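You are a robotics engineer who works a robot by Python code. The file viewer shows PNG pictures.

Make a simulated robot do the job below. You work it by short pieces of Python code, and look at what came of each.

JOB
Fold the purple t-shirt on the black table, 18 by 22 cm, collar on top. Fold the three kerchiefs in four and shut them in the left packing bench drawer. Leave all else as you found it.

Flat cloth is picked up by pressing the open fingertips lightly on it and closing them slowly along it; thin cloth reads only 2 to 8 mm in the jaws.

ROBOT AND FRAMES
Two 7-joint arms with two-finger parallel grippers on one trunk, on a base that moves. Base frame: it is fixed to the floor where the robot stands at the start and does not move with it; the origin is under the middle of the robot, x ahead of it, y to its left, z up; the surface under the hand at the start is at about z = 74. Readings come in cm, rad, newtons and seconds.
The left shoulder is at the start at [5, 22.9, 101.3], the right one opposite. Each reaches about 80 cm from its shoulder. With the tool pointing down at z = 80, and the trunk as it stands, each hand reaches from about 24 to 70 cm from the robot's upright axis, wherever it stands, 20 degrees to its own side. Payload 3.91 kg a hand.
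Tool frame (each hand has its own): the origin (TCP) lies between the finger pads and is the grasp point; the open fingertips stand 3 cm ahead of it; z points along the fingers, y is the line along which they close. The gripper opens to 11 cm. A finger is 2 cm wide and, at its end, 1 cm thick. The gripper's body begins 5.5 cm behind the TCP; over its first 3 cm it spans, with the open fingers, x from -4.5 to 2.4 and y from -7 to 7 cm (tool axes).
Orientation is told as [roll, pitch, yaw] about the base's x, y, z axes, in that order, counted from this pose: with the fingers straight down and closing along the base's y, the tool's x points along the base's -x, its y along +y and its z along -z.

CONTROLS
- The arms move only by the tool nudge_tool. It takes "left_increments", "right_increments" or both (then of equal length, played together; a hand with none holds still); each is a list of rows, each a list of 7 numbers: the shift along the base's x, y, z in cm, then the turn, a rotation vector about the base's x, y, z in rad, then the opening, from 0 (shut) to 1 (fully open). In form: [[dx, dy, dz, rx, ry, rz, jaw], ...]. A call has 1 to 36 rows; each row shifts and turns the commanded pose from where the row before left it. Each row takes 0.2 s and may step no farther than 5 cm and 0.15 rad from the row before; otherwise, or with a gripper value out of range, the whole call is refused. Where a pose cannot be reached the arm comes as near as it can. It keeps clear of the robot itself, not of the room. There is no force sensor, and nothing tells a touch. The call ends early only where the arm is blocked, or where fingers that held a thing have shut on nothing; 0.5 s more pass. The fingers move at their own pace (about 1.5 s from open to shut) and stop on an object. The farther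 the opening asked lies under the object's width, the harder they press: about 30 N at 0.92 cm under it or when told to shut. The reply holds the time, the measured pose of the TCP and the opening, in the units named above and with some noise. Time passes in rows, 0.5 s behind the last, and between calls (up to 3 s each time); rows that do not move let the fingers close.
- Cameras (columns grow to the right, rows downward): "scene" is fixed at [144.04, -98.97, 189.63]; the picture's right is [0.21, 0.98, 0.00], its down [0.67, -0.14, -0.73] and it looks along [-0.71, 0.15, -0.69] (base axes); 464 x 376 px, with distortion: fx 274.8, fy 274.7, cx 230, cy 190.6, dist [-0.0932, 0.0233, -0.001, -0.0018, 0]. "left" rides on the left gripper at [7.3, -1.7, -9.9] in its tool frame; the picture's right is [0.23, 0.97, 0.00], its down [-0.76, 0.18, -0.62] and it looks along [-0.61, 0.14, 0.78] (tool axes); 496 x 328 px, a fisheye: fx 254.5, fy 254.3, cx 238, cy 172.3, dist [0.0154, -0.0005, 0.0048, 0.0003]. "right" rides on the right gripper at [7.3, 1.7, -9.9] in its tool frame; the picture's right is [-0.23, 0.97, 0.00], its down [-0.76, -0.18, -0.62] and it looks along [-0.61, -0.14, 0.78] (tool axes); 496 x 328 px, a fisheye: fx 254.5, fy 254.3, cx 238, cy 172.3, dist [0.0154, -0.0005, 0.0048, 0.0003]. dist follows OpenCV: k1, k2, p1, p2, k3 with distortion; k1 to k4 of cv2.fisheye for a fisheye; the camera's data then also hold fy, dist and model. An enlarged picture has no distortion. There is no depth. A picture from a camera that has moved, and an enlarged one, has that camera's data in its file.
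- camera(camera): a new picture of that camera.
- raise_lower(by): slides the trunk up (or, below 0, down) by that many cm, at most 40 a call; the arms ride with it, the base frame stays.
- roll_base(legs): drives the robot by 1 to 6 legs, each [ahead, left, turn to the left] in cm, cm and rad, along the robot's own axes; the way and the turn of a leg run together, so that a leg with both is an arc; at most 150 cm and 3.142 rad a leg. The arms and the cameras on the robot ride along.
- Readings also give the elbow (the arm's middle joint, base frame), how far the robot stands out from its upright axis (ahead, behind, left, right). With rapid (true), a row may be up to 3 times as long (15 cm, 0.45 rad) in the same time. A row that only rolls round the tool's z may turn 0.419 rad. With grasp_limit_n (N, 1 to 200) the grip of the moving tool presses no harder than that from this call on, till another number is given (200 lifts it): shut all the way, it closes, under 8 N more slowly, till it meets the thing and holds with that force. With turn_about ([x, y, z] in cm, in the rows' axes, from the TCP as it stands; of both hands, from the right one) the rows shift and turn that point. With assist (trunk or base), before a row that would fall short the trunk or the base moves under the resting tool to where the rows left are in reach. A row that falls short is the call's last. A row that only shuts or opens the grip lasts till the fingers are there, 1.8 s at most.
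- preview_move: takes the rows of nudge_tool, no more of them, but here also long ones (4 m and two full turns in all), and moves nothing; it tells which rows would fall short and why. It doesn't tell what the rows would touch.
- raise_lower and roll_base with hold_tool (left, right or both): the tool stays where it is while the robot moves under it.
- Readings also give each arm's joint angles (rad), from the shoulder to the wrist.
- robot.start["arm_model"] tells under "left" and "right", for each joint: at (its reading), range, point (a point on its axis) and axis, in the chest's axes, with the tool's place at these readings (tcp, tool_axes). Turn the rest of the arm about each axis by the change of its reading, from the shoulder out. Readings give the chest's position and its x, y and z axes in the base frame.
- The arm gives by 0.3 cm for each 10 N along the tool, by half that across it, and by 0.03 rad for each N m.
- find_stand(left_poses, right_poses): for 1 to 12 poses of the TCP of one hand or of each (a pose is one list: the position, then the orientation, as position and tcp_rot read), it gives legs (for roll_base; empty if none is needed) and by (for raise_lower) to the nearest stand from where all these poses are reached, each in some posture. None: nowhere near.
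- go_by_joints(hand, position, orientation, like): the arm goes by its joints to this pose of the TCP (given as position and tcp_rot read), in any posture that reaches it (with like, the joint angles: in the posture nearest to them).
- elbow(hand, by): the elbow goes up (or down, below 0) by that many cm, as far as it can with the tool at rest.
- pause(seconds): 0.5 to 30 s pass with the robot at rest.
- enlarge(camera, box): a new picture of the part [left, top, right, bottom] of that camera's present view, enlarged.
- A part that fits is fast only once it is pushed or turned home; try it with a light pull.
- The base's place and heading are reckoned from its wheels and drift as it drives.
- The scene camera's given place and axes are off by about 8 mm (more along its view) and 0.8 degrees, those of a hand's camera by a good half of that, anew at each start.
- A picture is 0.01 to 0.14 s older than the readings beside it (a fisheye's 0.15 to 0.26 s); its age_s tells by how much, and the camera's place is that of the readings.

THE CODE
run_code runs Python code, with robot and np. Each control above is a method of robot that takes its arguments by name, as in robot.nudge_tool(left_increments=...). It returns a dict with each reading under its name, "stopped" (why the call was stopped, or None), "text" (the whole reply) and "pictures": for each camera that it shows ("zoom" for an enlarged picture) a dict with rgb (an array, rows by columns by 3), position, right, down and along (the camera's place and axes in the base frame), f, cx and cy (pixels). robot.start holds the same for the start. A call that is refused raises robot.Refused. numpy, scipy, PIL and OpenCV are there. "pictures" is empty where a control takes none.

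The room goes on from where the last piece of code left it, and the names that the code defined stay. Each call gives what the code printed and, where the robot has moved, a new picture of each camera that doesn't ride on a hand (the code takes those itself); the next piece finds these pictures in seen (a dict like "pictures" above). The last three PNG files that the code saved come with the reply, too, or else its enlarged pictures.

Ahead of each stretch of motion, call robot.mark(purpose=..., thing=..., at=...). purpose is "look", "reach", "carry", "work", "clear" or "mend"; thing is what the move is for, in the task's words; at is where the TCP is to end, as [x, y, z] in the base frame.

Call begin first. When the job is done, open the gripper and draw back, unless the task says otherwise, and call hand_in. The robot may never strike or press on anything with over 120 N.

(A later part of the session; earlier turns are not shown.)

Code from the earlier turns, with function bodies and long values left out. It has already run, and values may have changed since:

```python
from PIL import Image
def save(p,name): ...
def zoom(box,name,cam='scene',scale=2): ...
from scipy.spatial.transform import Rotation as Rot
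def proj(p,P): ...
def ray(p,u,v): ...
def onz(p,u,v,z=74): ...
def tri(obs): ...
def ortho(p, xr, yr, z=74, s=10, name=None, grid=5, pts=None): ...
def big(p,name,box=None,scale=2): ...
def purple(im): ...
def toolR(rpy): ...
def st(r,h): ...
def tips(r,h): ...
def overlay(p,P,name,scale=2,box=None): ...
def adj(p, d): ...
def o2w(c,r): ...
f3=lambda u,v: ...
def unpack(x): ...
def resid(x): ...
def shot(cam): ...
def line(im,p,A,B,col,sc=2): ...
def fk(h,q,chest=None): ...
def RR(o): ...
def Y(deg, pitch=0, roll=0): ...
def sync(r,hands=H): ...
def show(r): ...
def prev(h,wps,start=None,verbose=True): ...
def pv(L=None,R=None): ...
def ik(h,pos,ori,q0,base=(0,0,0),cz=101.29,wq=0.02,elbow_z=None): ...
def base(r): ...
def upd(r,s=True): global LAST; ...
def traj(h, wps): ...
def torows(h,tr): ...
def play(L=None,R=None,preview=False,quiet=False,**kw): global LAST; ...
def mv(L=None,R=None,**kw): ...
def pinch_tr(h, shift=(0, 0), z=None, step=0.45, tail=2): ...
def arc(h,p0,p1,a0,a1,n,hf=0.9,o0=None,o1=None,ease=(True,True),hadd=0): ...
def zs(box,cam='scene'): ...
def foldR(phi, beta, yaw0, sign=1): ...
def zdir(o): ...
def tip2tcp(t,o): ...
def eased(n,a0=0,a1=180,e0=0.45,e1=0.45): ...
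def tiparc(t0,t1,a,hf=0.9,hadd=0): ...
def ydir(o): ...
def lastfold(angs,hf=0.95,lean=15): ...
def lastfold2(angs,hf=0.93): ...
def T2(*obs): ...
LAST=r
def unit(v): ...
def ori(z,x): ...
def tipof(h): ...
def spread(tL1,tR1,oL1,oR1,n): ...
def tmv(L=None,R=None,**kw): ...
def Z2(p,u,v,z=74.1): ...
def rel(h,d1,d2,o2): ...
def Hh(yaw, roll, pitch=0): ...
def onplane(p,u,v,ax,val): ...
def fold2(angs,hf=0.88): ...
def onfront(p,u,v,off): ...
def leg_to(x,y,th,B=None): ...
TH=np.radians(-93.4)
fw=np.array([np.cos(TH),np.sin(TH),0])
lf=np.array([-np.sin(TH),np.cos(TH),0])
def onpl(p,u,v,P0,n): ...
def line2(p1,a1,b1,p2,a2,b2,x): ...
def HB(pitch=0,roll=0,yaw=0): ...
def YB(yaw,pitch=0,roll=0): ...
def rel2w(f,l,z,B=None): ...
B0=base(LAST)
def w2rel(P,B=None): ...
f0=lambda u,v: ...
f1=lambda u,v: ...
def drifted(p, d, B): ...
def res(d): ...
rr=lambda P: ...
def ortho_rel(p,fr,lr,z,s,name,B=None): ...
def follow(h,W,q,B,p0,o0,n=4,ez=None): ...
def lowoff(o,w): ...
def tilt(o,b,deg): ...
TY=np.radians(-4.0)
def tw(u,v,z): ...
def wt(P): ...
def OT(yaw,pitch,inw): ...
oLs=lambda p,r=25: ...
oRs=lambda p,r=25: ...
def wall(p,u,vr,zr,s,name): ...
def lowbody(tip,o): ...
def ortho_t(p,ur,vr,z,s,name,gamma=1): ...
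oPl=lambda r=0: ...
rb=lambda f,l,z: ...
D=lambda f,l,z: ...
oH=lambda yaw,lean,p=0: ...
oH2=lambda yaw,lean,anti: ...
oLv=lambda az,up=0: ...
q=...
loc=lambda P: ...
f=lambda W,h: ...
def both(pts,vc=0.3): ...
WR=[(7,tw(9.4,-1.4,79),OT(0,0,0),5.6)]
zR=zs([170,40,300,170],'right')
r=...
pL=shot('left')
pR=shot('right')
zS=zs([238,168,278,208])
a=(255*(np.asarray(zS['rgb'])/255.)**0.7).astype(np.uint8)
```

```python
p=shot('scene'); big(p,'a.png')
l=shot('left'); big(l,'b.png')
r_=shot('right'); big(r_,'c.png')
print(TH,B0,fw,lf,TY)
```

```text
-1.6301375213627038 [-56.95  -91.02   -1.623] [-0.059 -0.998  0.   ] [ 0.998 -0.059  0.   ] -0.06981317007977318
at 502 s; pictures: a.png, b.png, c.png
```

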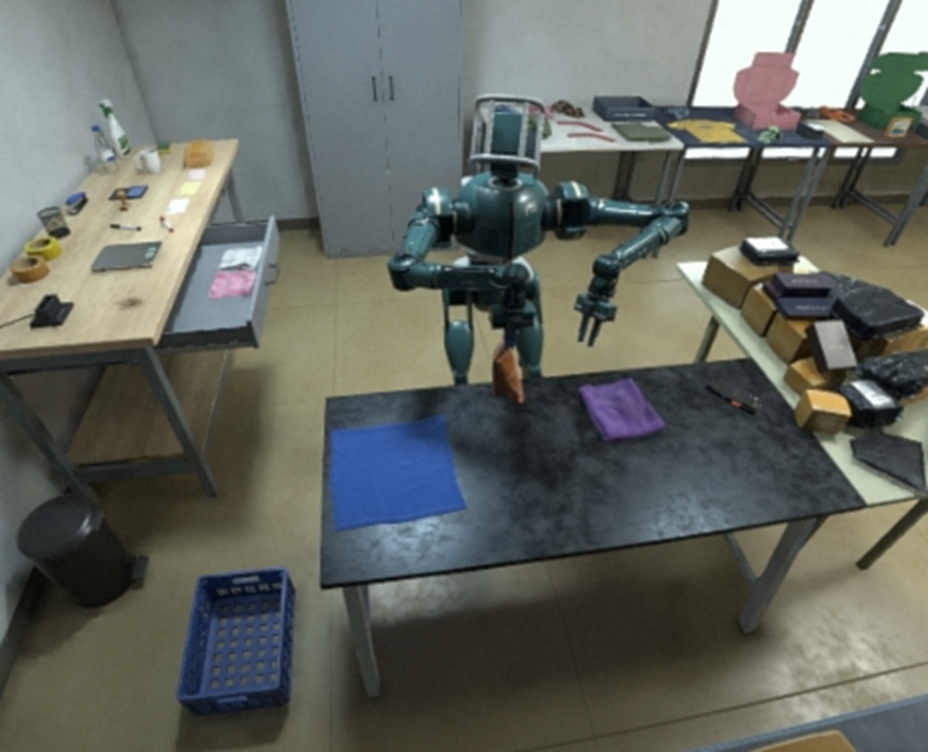

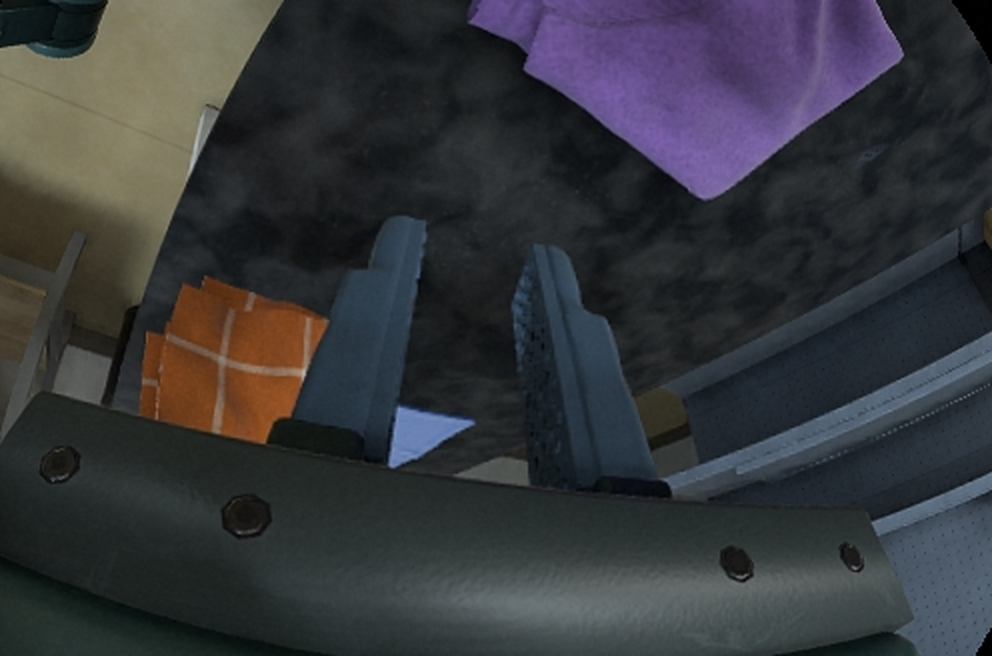

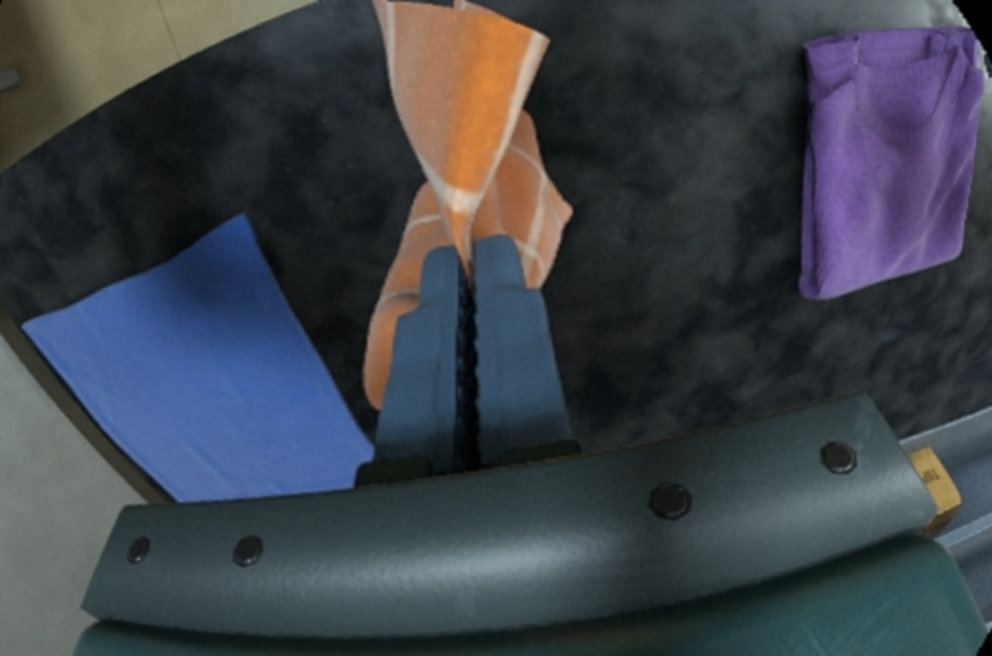

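```python
Bn=base(LAST); Rb=Rot.from_euler('z',Bn[2])
rb=lambda f,l,z: np.array([Bn[0],Bn[1],0])+Rb.apply([f,l,z])
print(Rb.inv().apply(tipof('right')-[Bn[0],Bn[1],0]), Rb.inv().apply(tipof('left')-[Bn[0],Bn[1],0]))
RW=[(11,rb(48.5,-5.5,101),Rb*Y(90,-3,5),0),(11,rb(49,-5,104),Rb*Y(180,-3,12),0)]
LW=[(14,rb(44,28,99),Rb*Y(-35,-10,-15),2.6)]
tmv(L=LW,R=RW,preview=True)
tgt=np.array(B0[:2])+25*lf[:2]-1.0*fw[:2]
print(tgt, leg_to(tgt[0],tgt[1],TH))
# path of the hand in the drawer frame during the drive
lg=leg_to(tgt[0],tgt[1],TH)
x,y,th=Bn
for i in range(20):
    d=Rot.from_euler('z',th+lg[2]/40).apply([lg[0]/20,lg[1]/20,0]); x+=d[0]; y+=d[1]; th+=lg[2]/20
    if i%2==1:
        P=np.array([x,y,0])+Rot.from_euler('z',th).apply([49,-5,104]); Q=np.array([x,y,0])+Rot.from_euler('z',th).apply([44,28,99])
        print(np.round([x,y,th],2), np.round(w2rel(P,B0),1), np.round(w2rel(Q,B0),1))
```

```text
[49.279 -7.476 95.   ] [47.036 15.49  92.   ]
preview: every row is in reach
left 22 rows; max step 1.41 cm 0.038 rad
right 22 rows; max step 0.72 cm 0.143 rad
[-31.935 -91.504] [20.59939565757048, -47.0273511485552, -1.567137521362704]
[-11.12 -54.48  -0.22] [-26.4  91.2 104. ] [-59.8  91.5  99. ]
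[-10.54 -59.58  -0.38] [-14.1  89.5 104. ] [-47.  95.  99.]
[-10.75 -64.7   -0.53] [ -2.2  85.9 104. ] [-33.8  96.5  99. ]
[-11.76 -69.73  -0.69] [  9.   80.5 104. ] [-20.6  95.9  99. ]
[-13.55 -74.54  -0.85] [ 19.2  73.4 104. ] [-7.6 93.2 99. ]
[-16.06 -79.02  -1.  ] [ 28.2  64.8 104. ] [ 4.8 88.6 99. ]
[-19.24 -83.04  -1.16] [ 35.7  54.9 104. ] [16.3 82.1 99. ]
[-23.01 -86.52  -1.32] [ 41.6  44.  104. ] [26.7 73.8 99. ]
[-27.28 -89.37  -1.47] [ 45.8  32.2 104. ] [35.7 64.  99. ]
[-31.94 -91.52  -1.63] [ 48.  20. 104.] [43. 53. 99.]
at 502 s; pictures: scene
```

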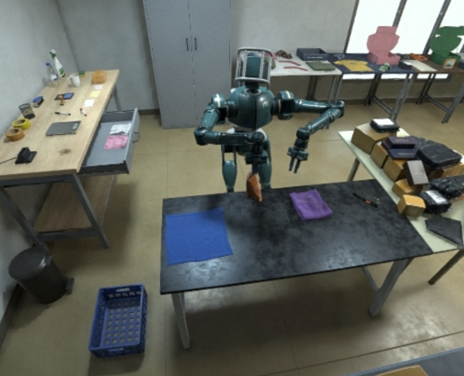

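```python
robot.mark(purpose='carry',thing='orange kerchief',at=[float(v) for v in tip2tcp(D(52.3,26.7,74.9),YB(180,0,50))])
r=tmv(L=LW,R=RW)
r=robot.roll_base(legs=[leg_to(tgt[0],tgt[1],TH)]); upd(r); print(r['text'][:300])
p=shot('scene'); big(p,'a.png')
l=shot('left'); big(l,'b.png')
r_=shot('right'); big(r_,'c.png')
```

```text
t=507.2 stop=None base=[-12.49, -49.54, -0.063]
  l p=[32.74, -23.5, 101.85] rpy=[-6.9, -16.7, -36.5] w=2.58 dcmd=[0.04, 0.07, -0.0]
  r p=[35.88, -58.3, 106.85] rpy=[-12.1, 3.1, 175.9] w=0.28 dcmd=[-0.01, -0.07, -0.08]
t=512.2 stop=None base=[-31.99, -91.84, -1.616]
  l p=[-4.52, -136.14, 101.87] rpy=[-6.9, -16.7, -125.2] w=2.58 dcmd=[0.0, 0.0, 0.0]
  r p=[-39.18, -140.09, 106.86] rpy=[-12.1, 3.1, 86.9] w=0.28 dcmd=[0.0, 0.0, 0.0]
time: 512.2
left_position: [-4.52, -136.14, 101.87]
left_tcp_rot: [-0.12, -0.292, -2.185]
left_grip_width: 2.58
left_joint angles: [2.075, 1.232, -1.885, 1.946, 1.868, -1.361, 0.103]
left_elbow: [19.21, -109.67, 116.7]
right_position: [-39.18, -140.09, 106.86]
right_tcp_rot: [-0.211, 0.054, 1.517]
r
at 513 s; pictures: scene, a.png, b.png, c.png
```

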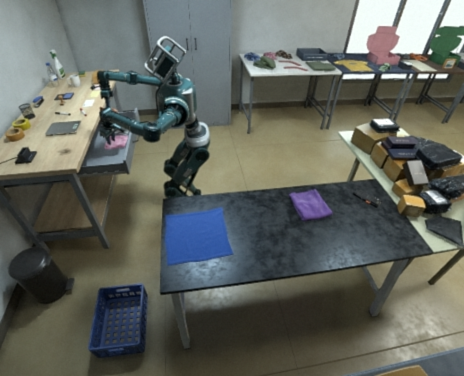

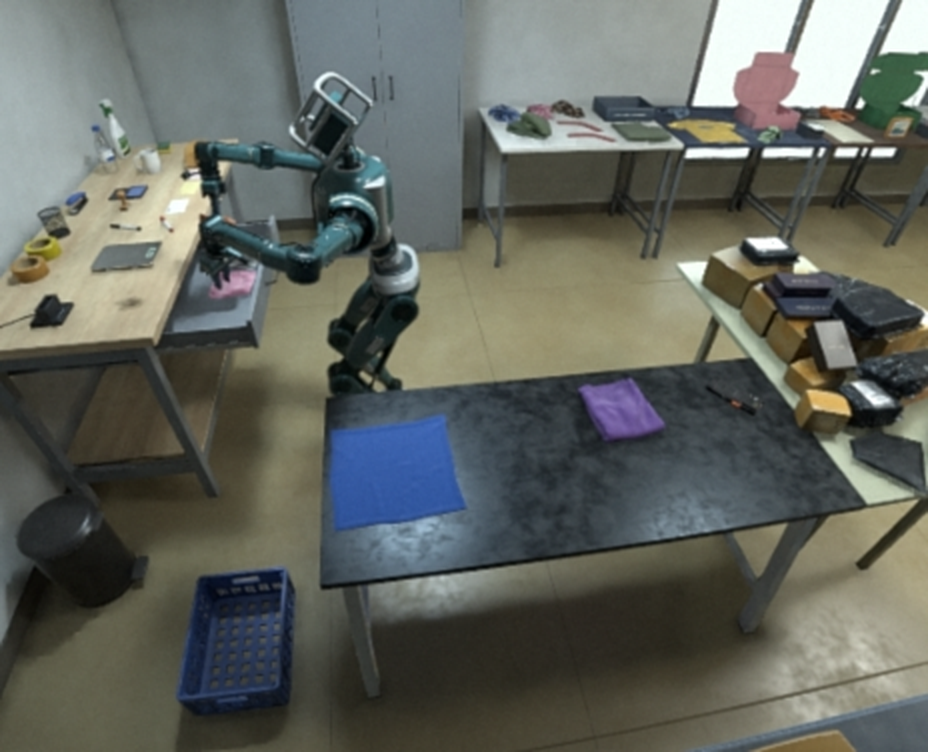

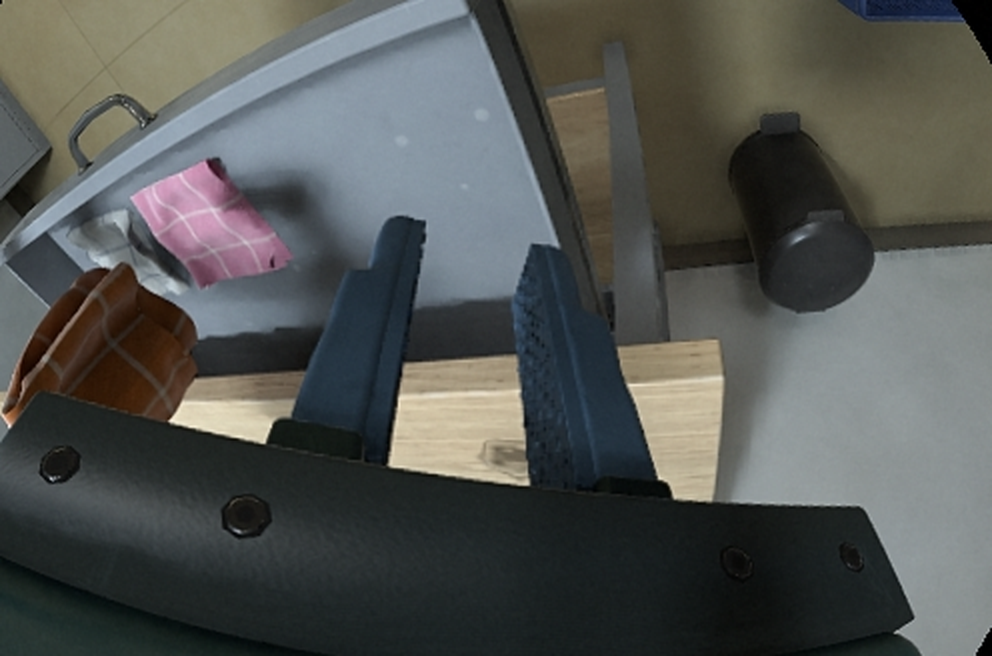

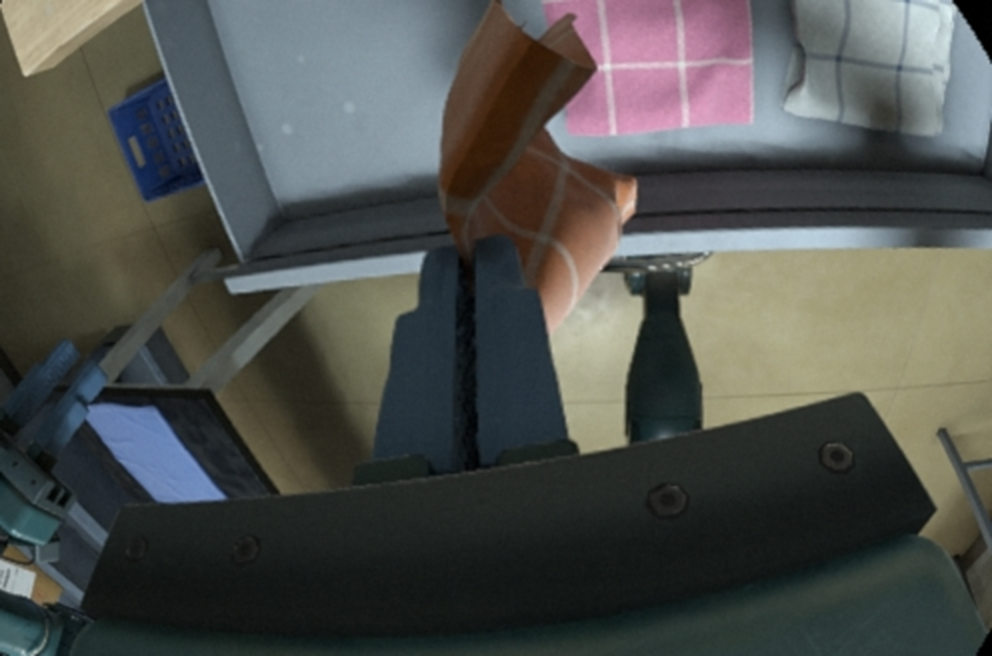

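```python
ortho_rel(l,(35,70),(-5,58),72.7,15,'a.png',B0)
ortho_rel(r_,(35,70),(-20,55),72.7,13,'b.png',B0)
for uv in [(402,141),(482,115),(464,186)]:
    print('L',np.round(w2rel(Z2(l,uv,72.7),B0),1))
for uv in [(349,107),(287,129)]:
    print('R',np.round(w2rel(Z2(r_,uv,72.7),B0),1))
q=zs([80,70,170,160]); big(q,'c.png')
print(LAST['text'])
```

```text
Traceback (most recent call last):
  File "code209", line 4, in <module>
    print('L',np.round(w2rel(Z2(l,uv,72.7),B0),1))
                             ~~^^^^^^^^^^^
  File "code75", line 3, in Z2
    X=onz(p,u/2-0.25,v/2-0.25,z); print(X.round(2)); return X
            ~^~
TypeError: unsupported operand type(s) for /: 'tuple' and 'int'
at 513 s; pictures: a.png, b.png
```

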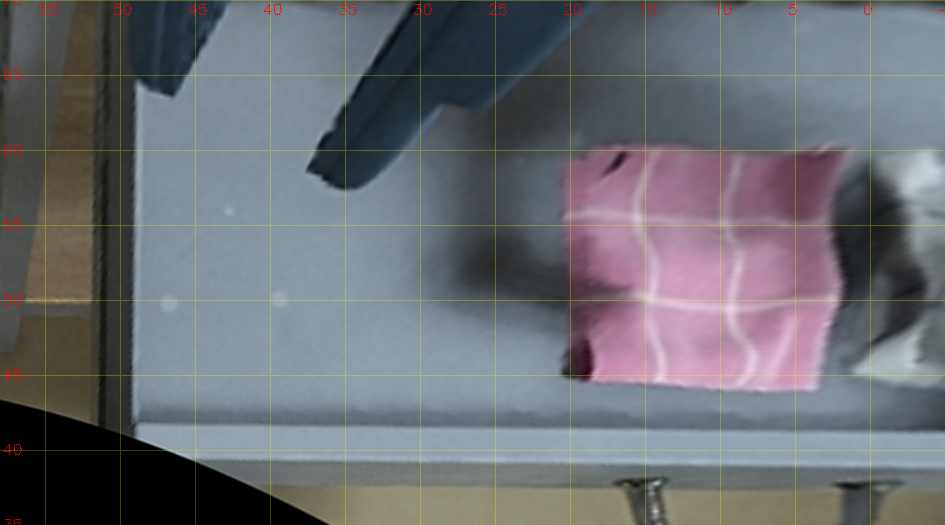

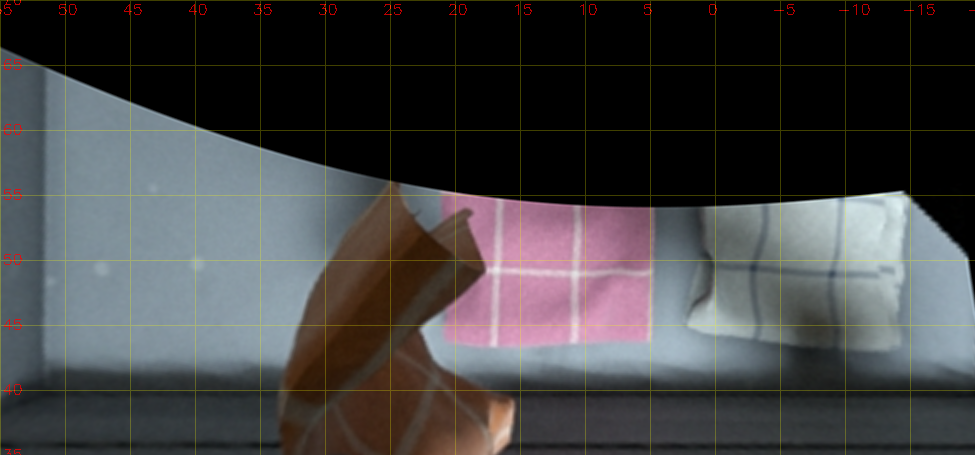

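```python
q=zs([0,110,130,230],'left'); Image.fromarray(np.clip(np.asarray(q['rgb']).astype(float)*1.6,0,255).astype(np.uint8)).resize((q['rgb'].shape[1]*2,q['rgb'].shape[0]*2),Image.LANCZOS).save('a.png')
q2=zs([170,0,350,180],'right'); Image.fromarray(np.clip(np.asarray(q2['rgb']).astype(float)*1.4,0,255).astype(np.uint8)).resize((q2['rgb'].shape[1]*2,q2['rgb'].shape[0]*2),Image.LANCZOS).save('b.png')
q3=zs([80,85,160,165]); big(q3,'c.png')
print(LAST['text'])
```

```text
time: 512.2
left_position: [-4.52, -136.14, 101.87]
left_tcp_rot: [-0.12, -0.292, -2.185]
left_grip_width: 2.58
left_joint angles: [2.075, 1.232, -1.885, 1.946, 1.868, -1.361, 0.103]
left_elbow: [19.21, -109.67, 116.7]
right_position: [-39.18, -140.09, 106.86]
right_tcp_rot: [-0.211, 0.054, 1.517]
right_grip_width: 0.28
right_joint angles: [1.625, 0.41, -1.196, 1.522, 1.644, -1.756, -1.997]
right_elbow: [-66.48, -124.18, 113.71]
trunk travel left (down, up): [-33.4, 16.9]
robot x, y, heading: [-31.99, -91.84, -1.616]
stands out: [58.0, 30.0, 58.0, 41.0]
chest position: [-31.6, -91.62, 111.38]
chest axes: [[-0.0431, -0.9991, 0.0], [0.9991, -0.0431, 0.0003], [-0.0003, 0.0, 1.0]]
cut short: leg 1
at 513 s; pictures: a.png, b.png, c.png
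```

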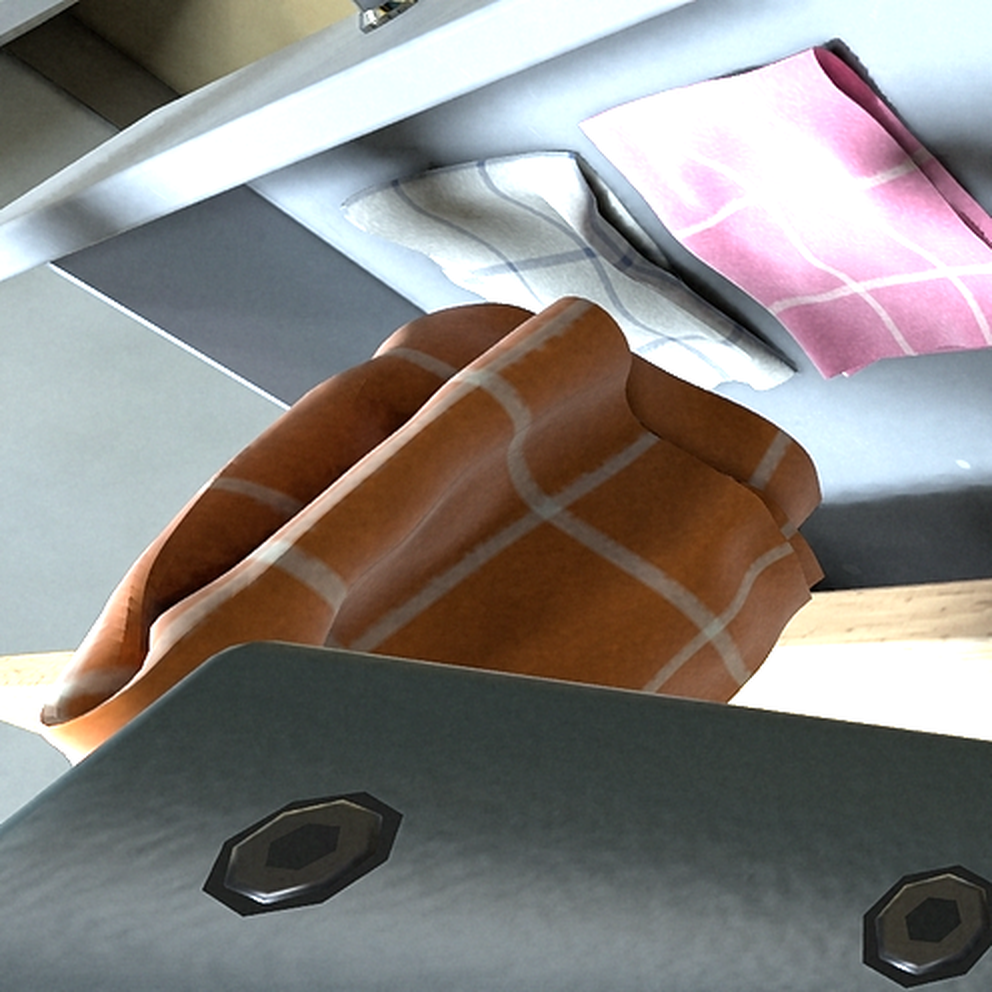

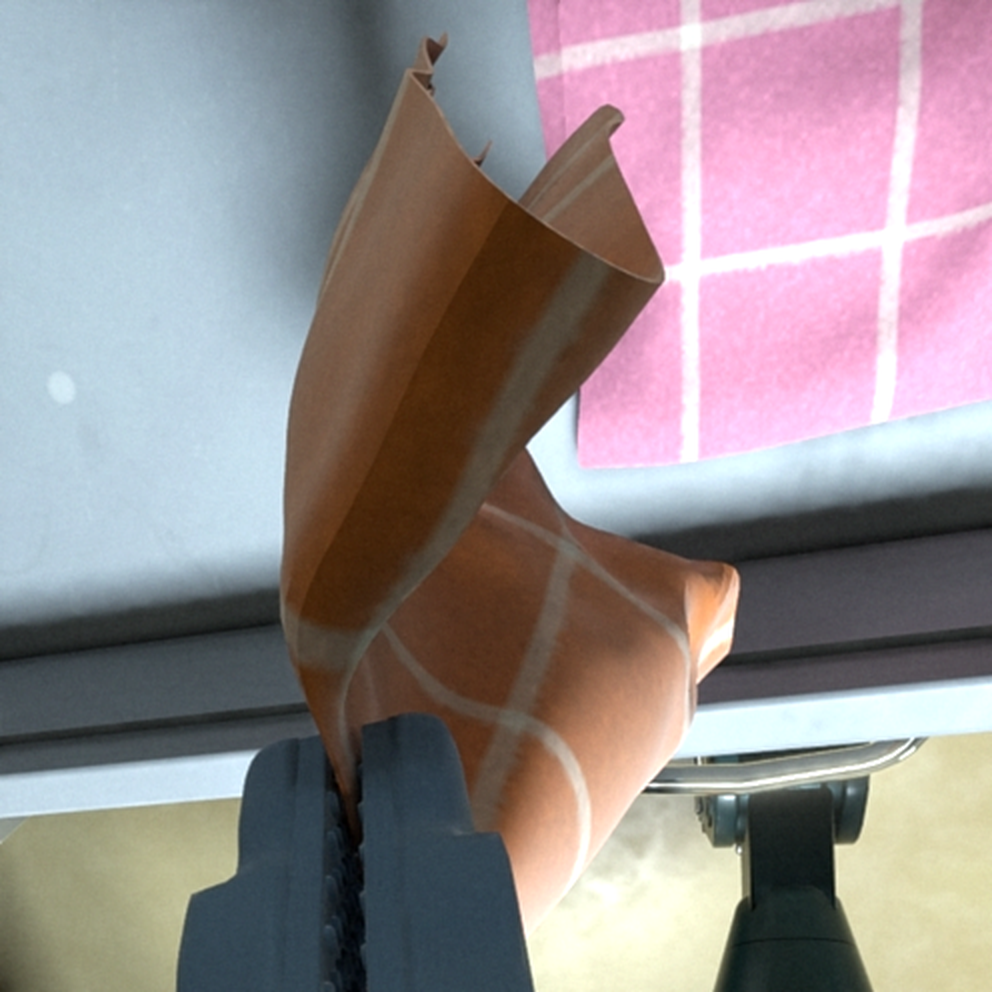

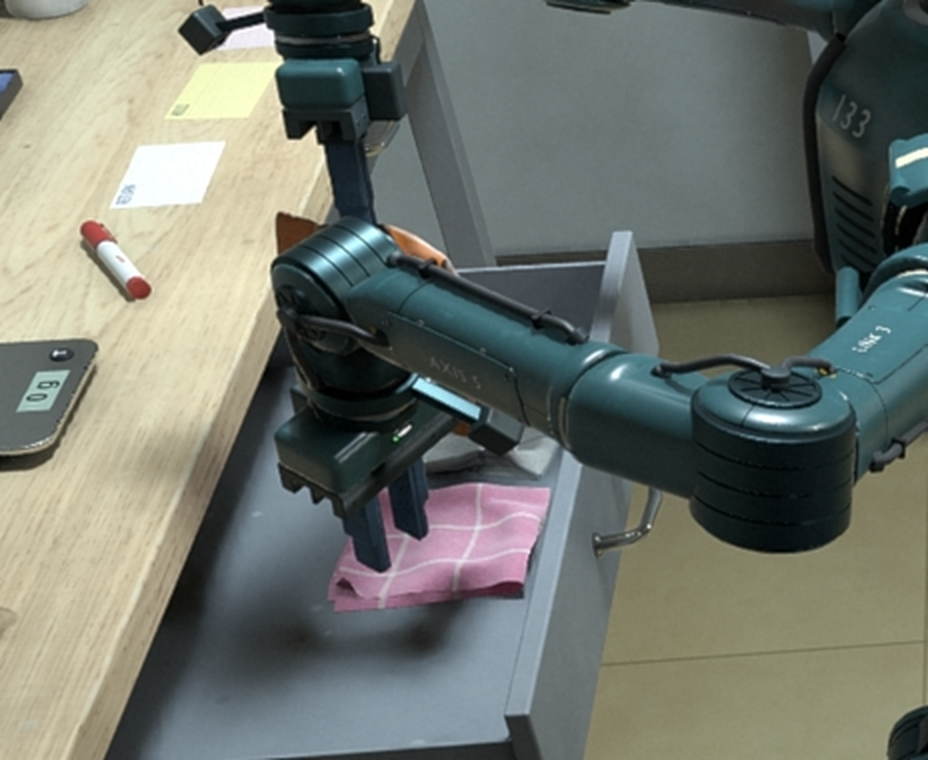

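```python
print(np.round(w2rel(tipof('right'),B0),1), np.round(w2rel(tipof('left'),B0),1))
W1=[(7,D(51.5,36,98),YB(180,0,28),0),(5,D(52,43,90.5),YB(180,0,43),0)]
W2=[(5,D(52,39.5,83.5),YB(180,0,50),0),(4,D(52,33.5,78.5),YB(180,0,52),0),(4,D(52,27.8,74.9),YB(180,0,50),0)]
tmv(R=W1+W2,preview=True)
```

```text
[ 48.1  21.3 103.9] [42.5 54.3 99. ]
preview: every row is in reach
right 25 rows; max step 2.74 cm 0.052 rad
at 513 s; pictures: scene
```

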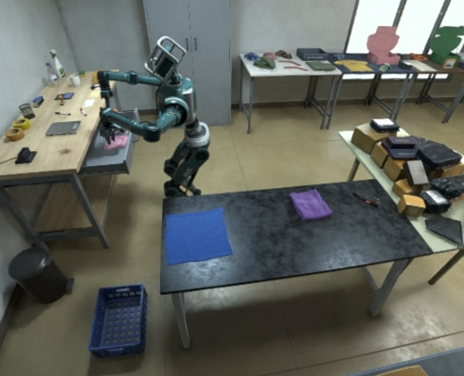

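```python
robot.mark(purpose='carry',thing='orange kerchief',at=[float(v) for v in tip2tcp(D(52,27.8,74.9),YB(180,0,50))])
r=tmv(R=W1)
l=shot('left'); big(l,'b.png')
r_=shot('right'); big(r_,'c.png')
q3=zs([80,100,150,170]); big(q3,'a.png')
```

```text
t=517.0 stop=None base=[-32.01, -91.84, -1.616]
  l p=[-4.52, -136.15, 101.85] rpy=[-6.9, -16.7, -125.2] w=2.58 dcmd=[0.0, -0.01, -0.02]
  r p=[-19.01, -145.29, 92.72] rpy=[-42.7, -0.1, 86.6] w=0.28 dcmd=[0.14, 0.07, 0.03]
at 517 s; pictures: scene, b.png, c.png, a.png
```

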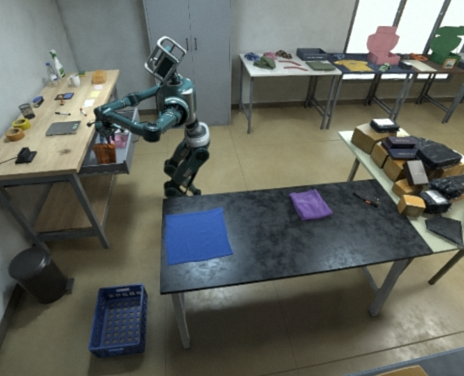

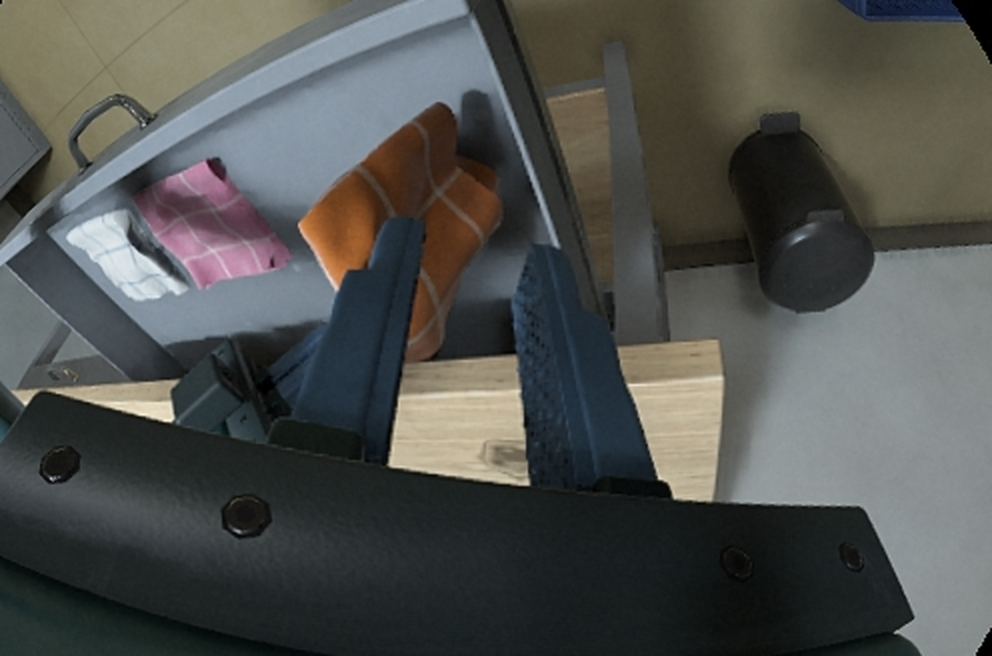

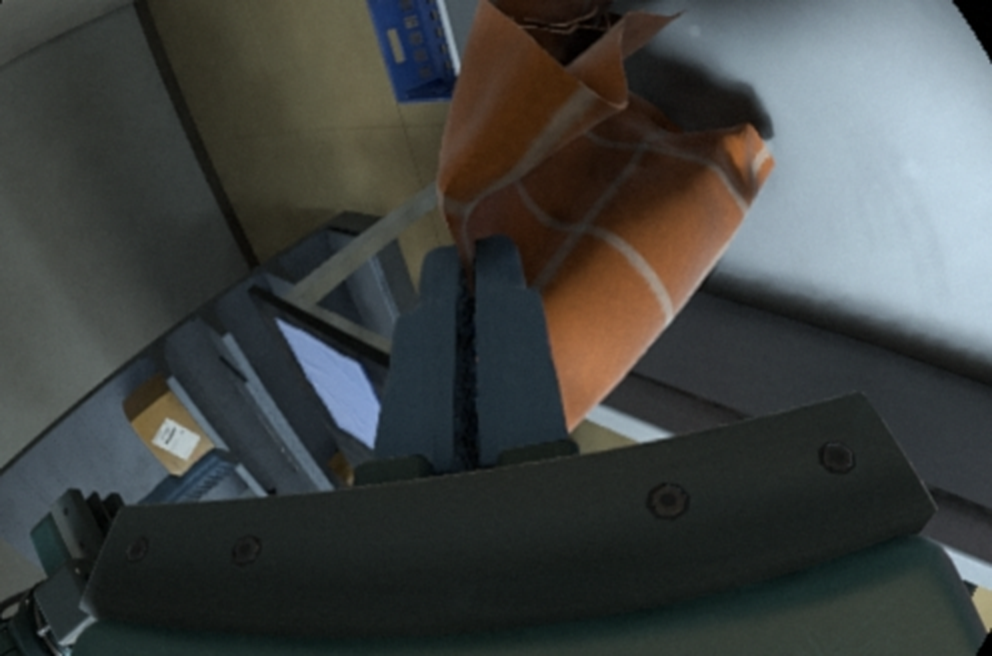

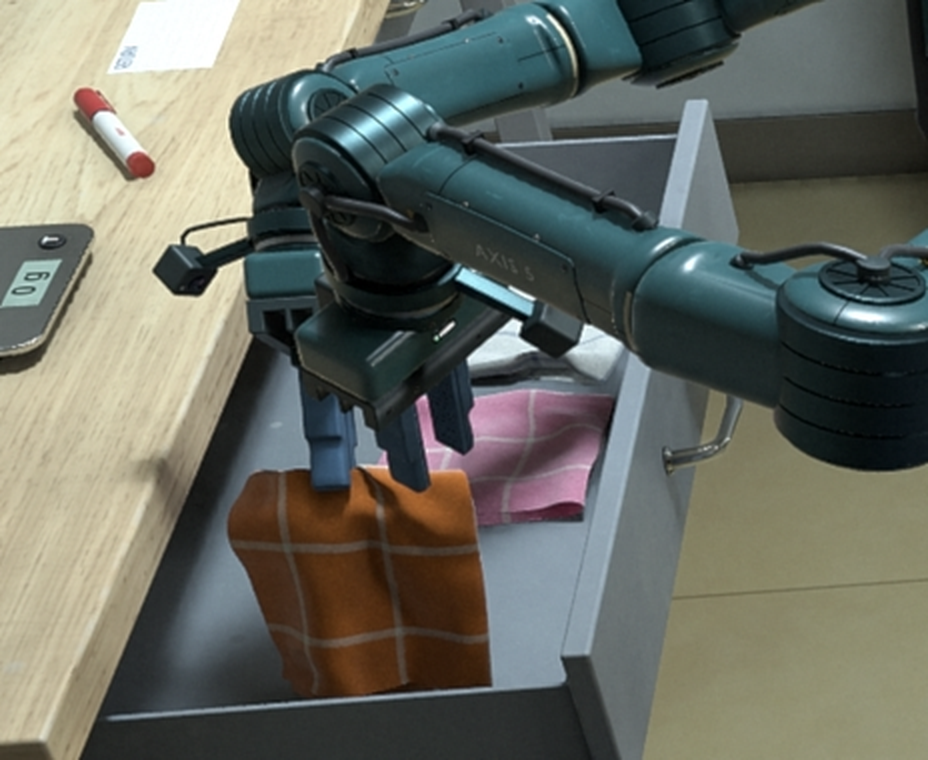

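```python
W2=[(3,D(52,42.6,87.8),YB(180,0,46),0),(4,D(52,39.3,83.3),YB(180,0,50),0),(4,D(52,33.5,78.5),YB(180,0,52),0),(4,D(52,27.8,74.9),YB(180,0,50),0)]
r=tmv(R=W2)
l=shot('left'); big(l,'b.png')
r_=shot('right'); big(r_,'c.png')
q3=zs([80,100,150,170]); big(q3,'a.png')
```

```text
t=520.8 stop=None base=[-32.01, -91.84, -1.616]
  l p=[-4.52, -136.15, 101.87] rpy=[-6.9, -16.7, -125.2] w=2.58 dcmd=[0.0, -0.01, 0.0]
  r p=[-34.51, -144.31, 76.85] rpy=[-50.2, 0.0, 86.5] w=0.28 dcmd=[0.07, 0.13, 0.02]
at 521 s; pictures: scene, b.png, c.png, a.png
```

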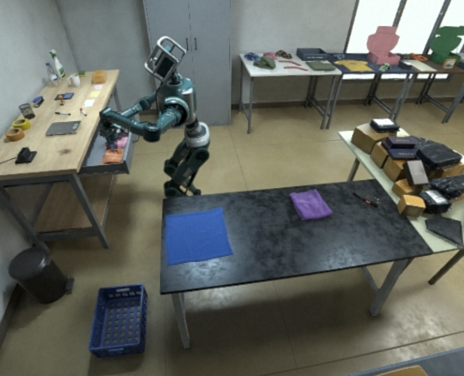

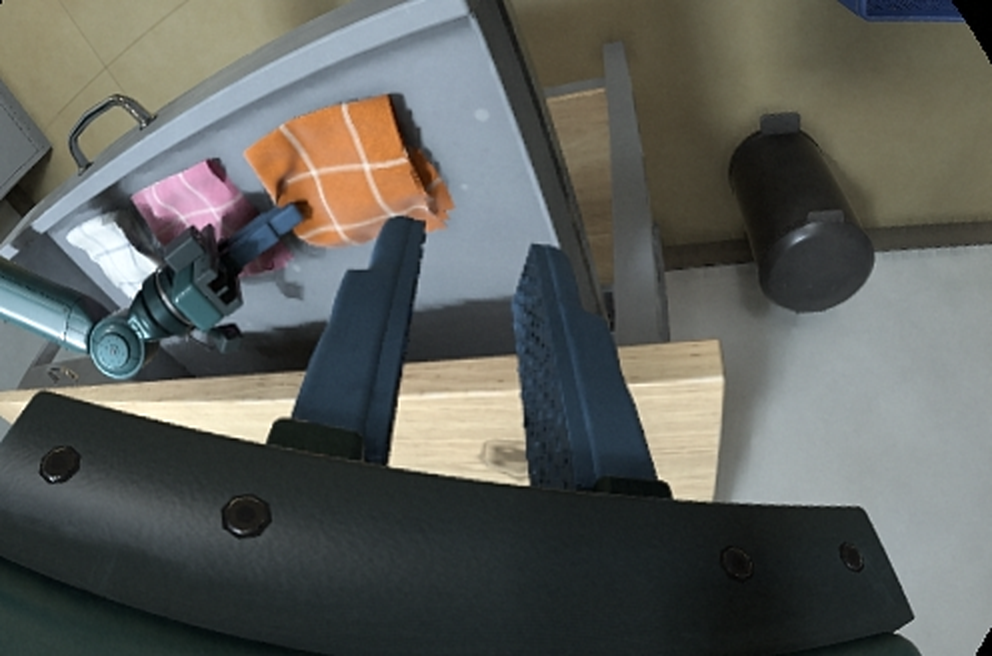

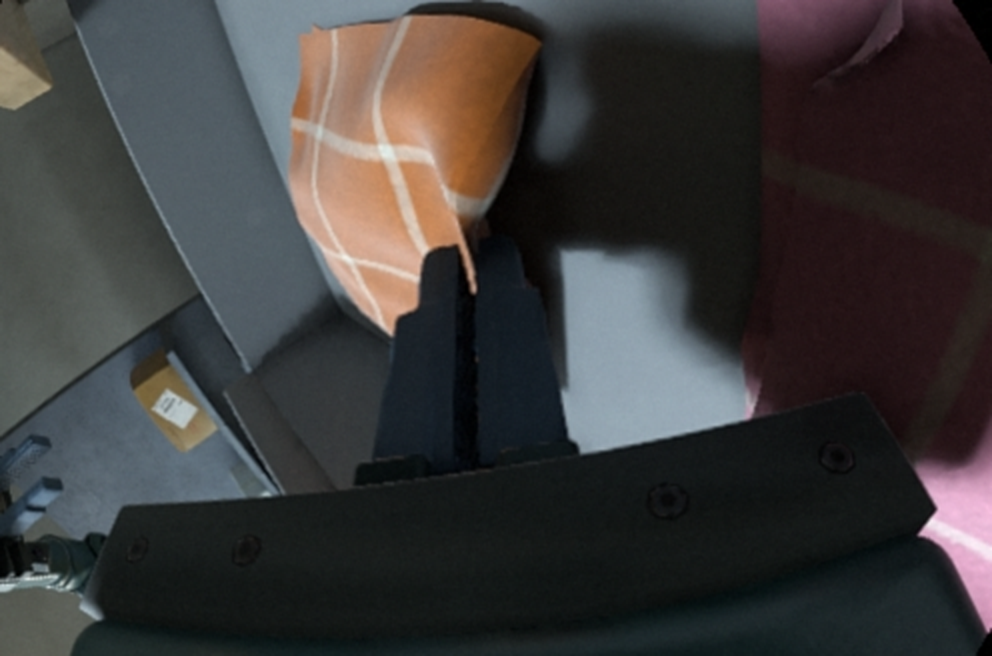

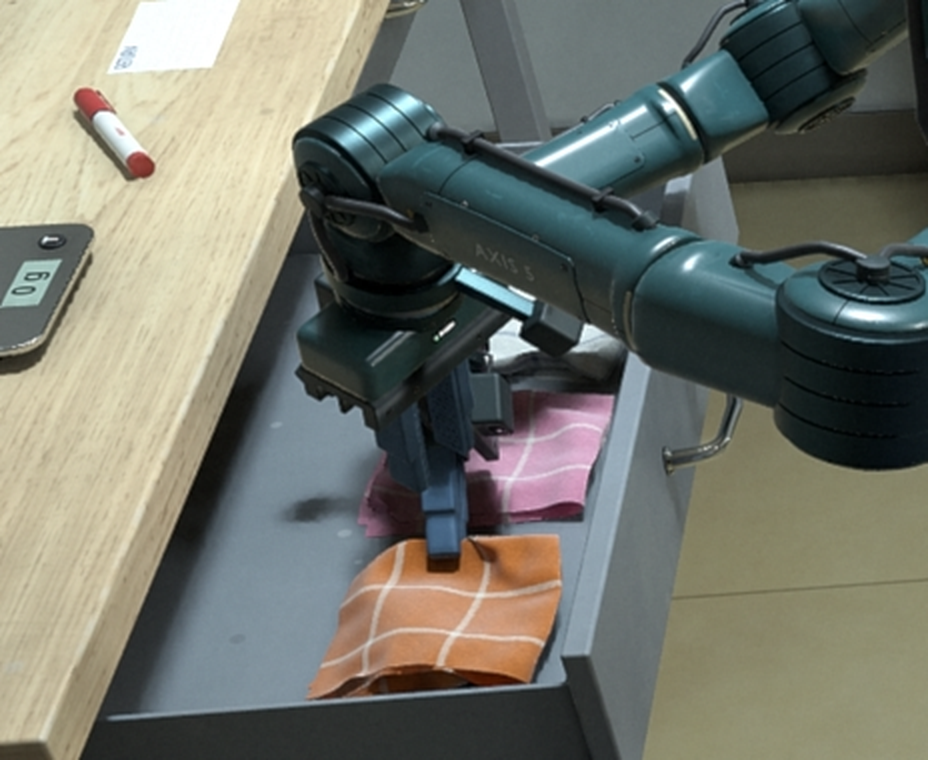

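```python
q=zs([110,30,250,140],'left'); big(q,'a.png')
q3=zs([98,142,128,170]); big(q3,'b.png')
ortho_rel(l,(38,66),(18,54),73.2,25,'c.png',B0)
```

```text
at 521 s; pictures: a.png, b.png, c.png
```

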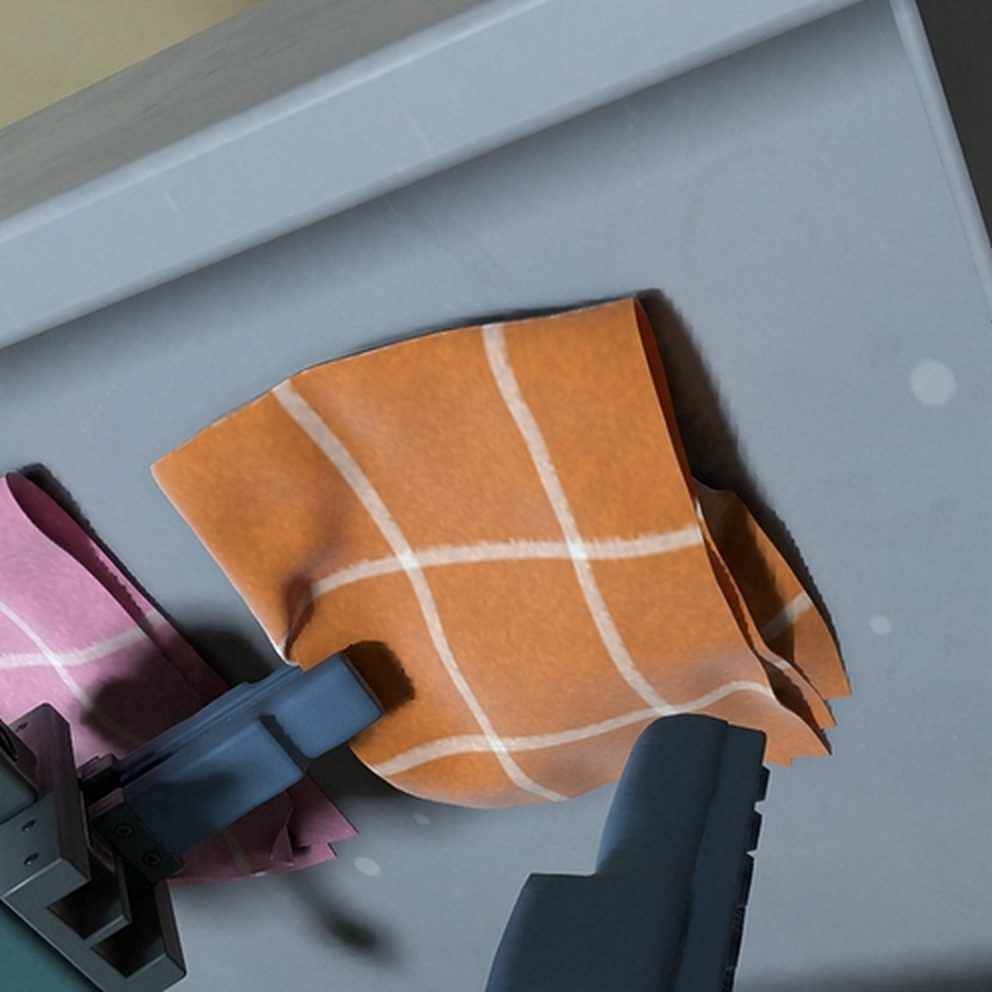

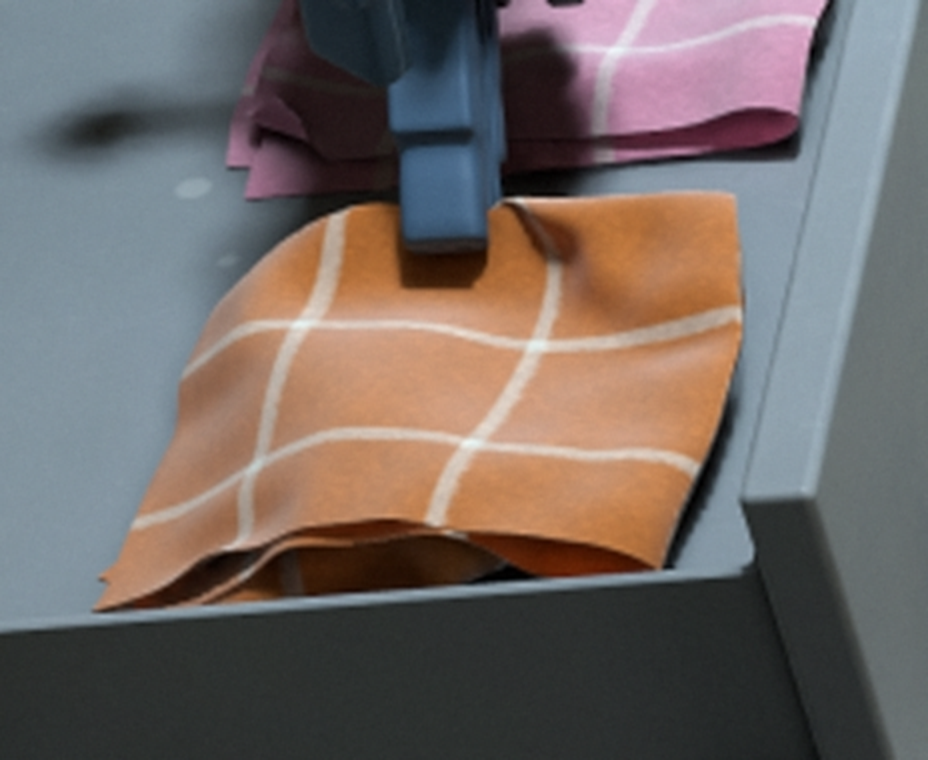

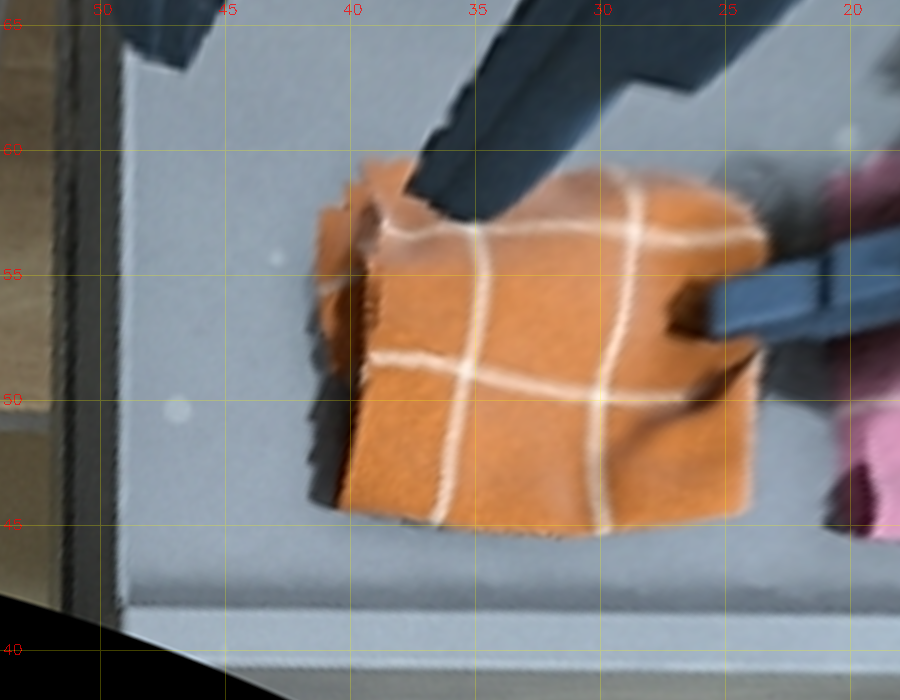

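```python
robot.mark(purpose='mend',thing='orange kerchief',at=[float(v) for v in tip2tcp(D(52.5,27.2,80.5),YB(180,0,50))])
r=tmv(R=[(6,D(52.5,27.2,80.5),YB(180,0,50),0)])
l=shot('left'); q=zs([110,30,250,140],'left'); big(q,'a.png')
r_=shot('right'); Image.fromarray(np.clip(np.asarray(r_['rgb']).astype(float)*1.5,0,255).astype(np.uint8)).resize((992,656),Image.LANCZOS).save('c.png')
q3=zs([96,138,130,170]); big(q3,'b.png')
```

```text
t=522.3 stop=None base=[-32.01, -91.84, -1.616]
  l p=[-4.51, -136.15, 101.85] rpy=[-6.9, -16.7, -125.3] w=2.58 dcmd=[0.01, -0.01, -0.02]
  r p=[-35.05, -144.82, 82.48] rpy=[-50.1, 0.0, 86.5] w=0.28 dcmd=[0.16, 0.08, 0.05]
at 522 s; pictures: scene, a.png, c.png, b.png
```

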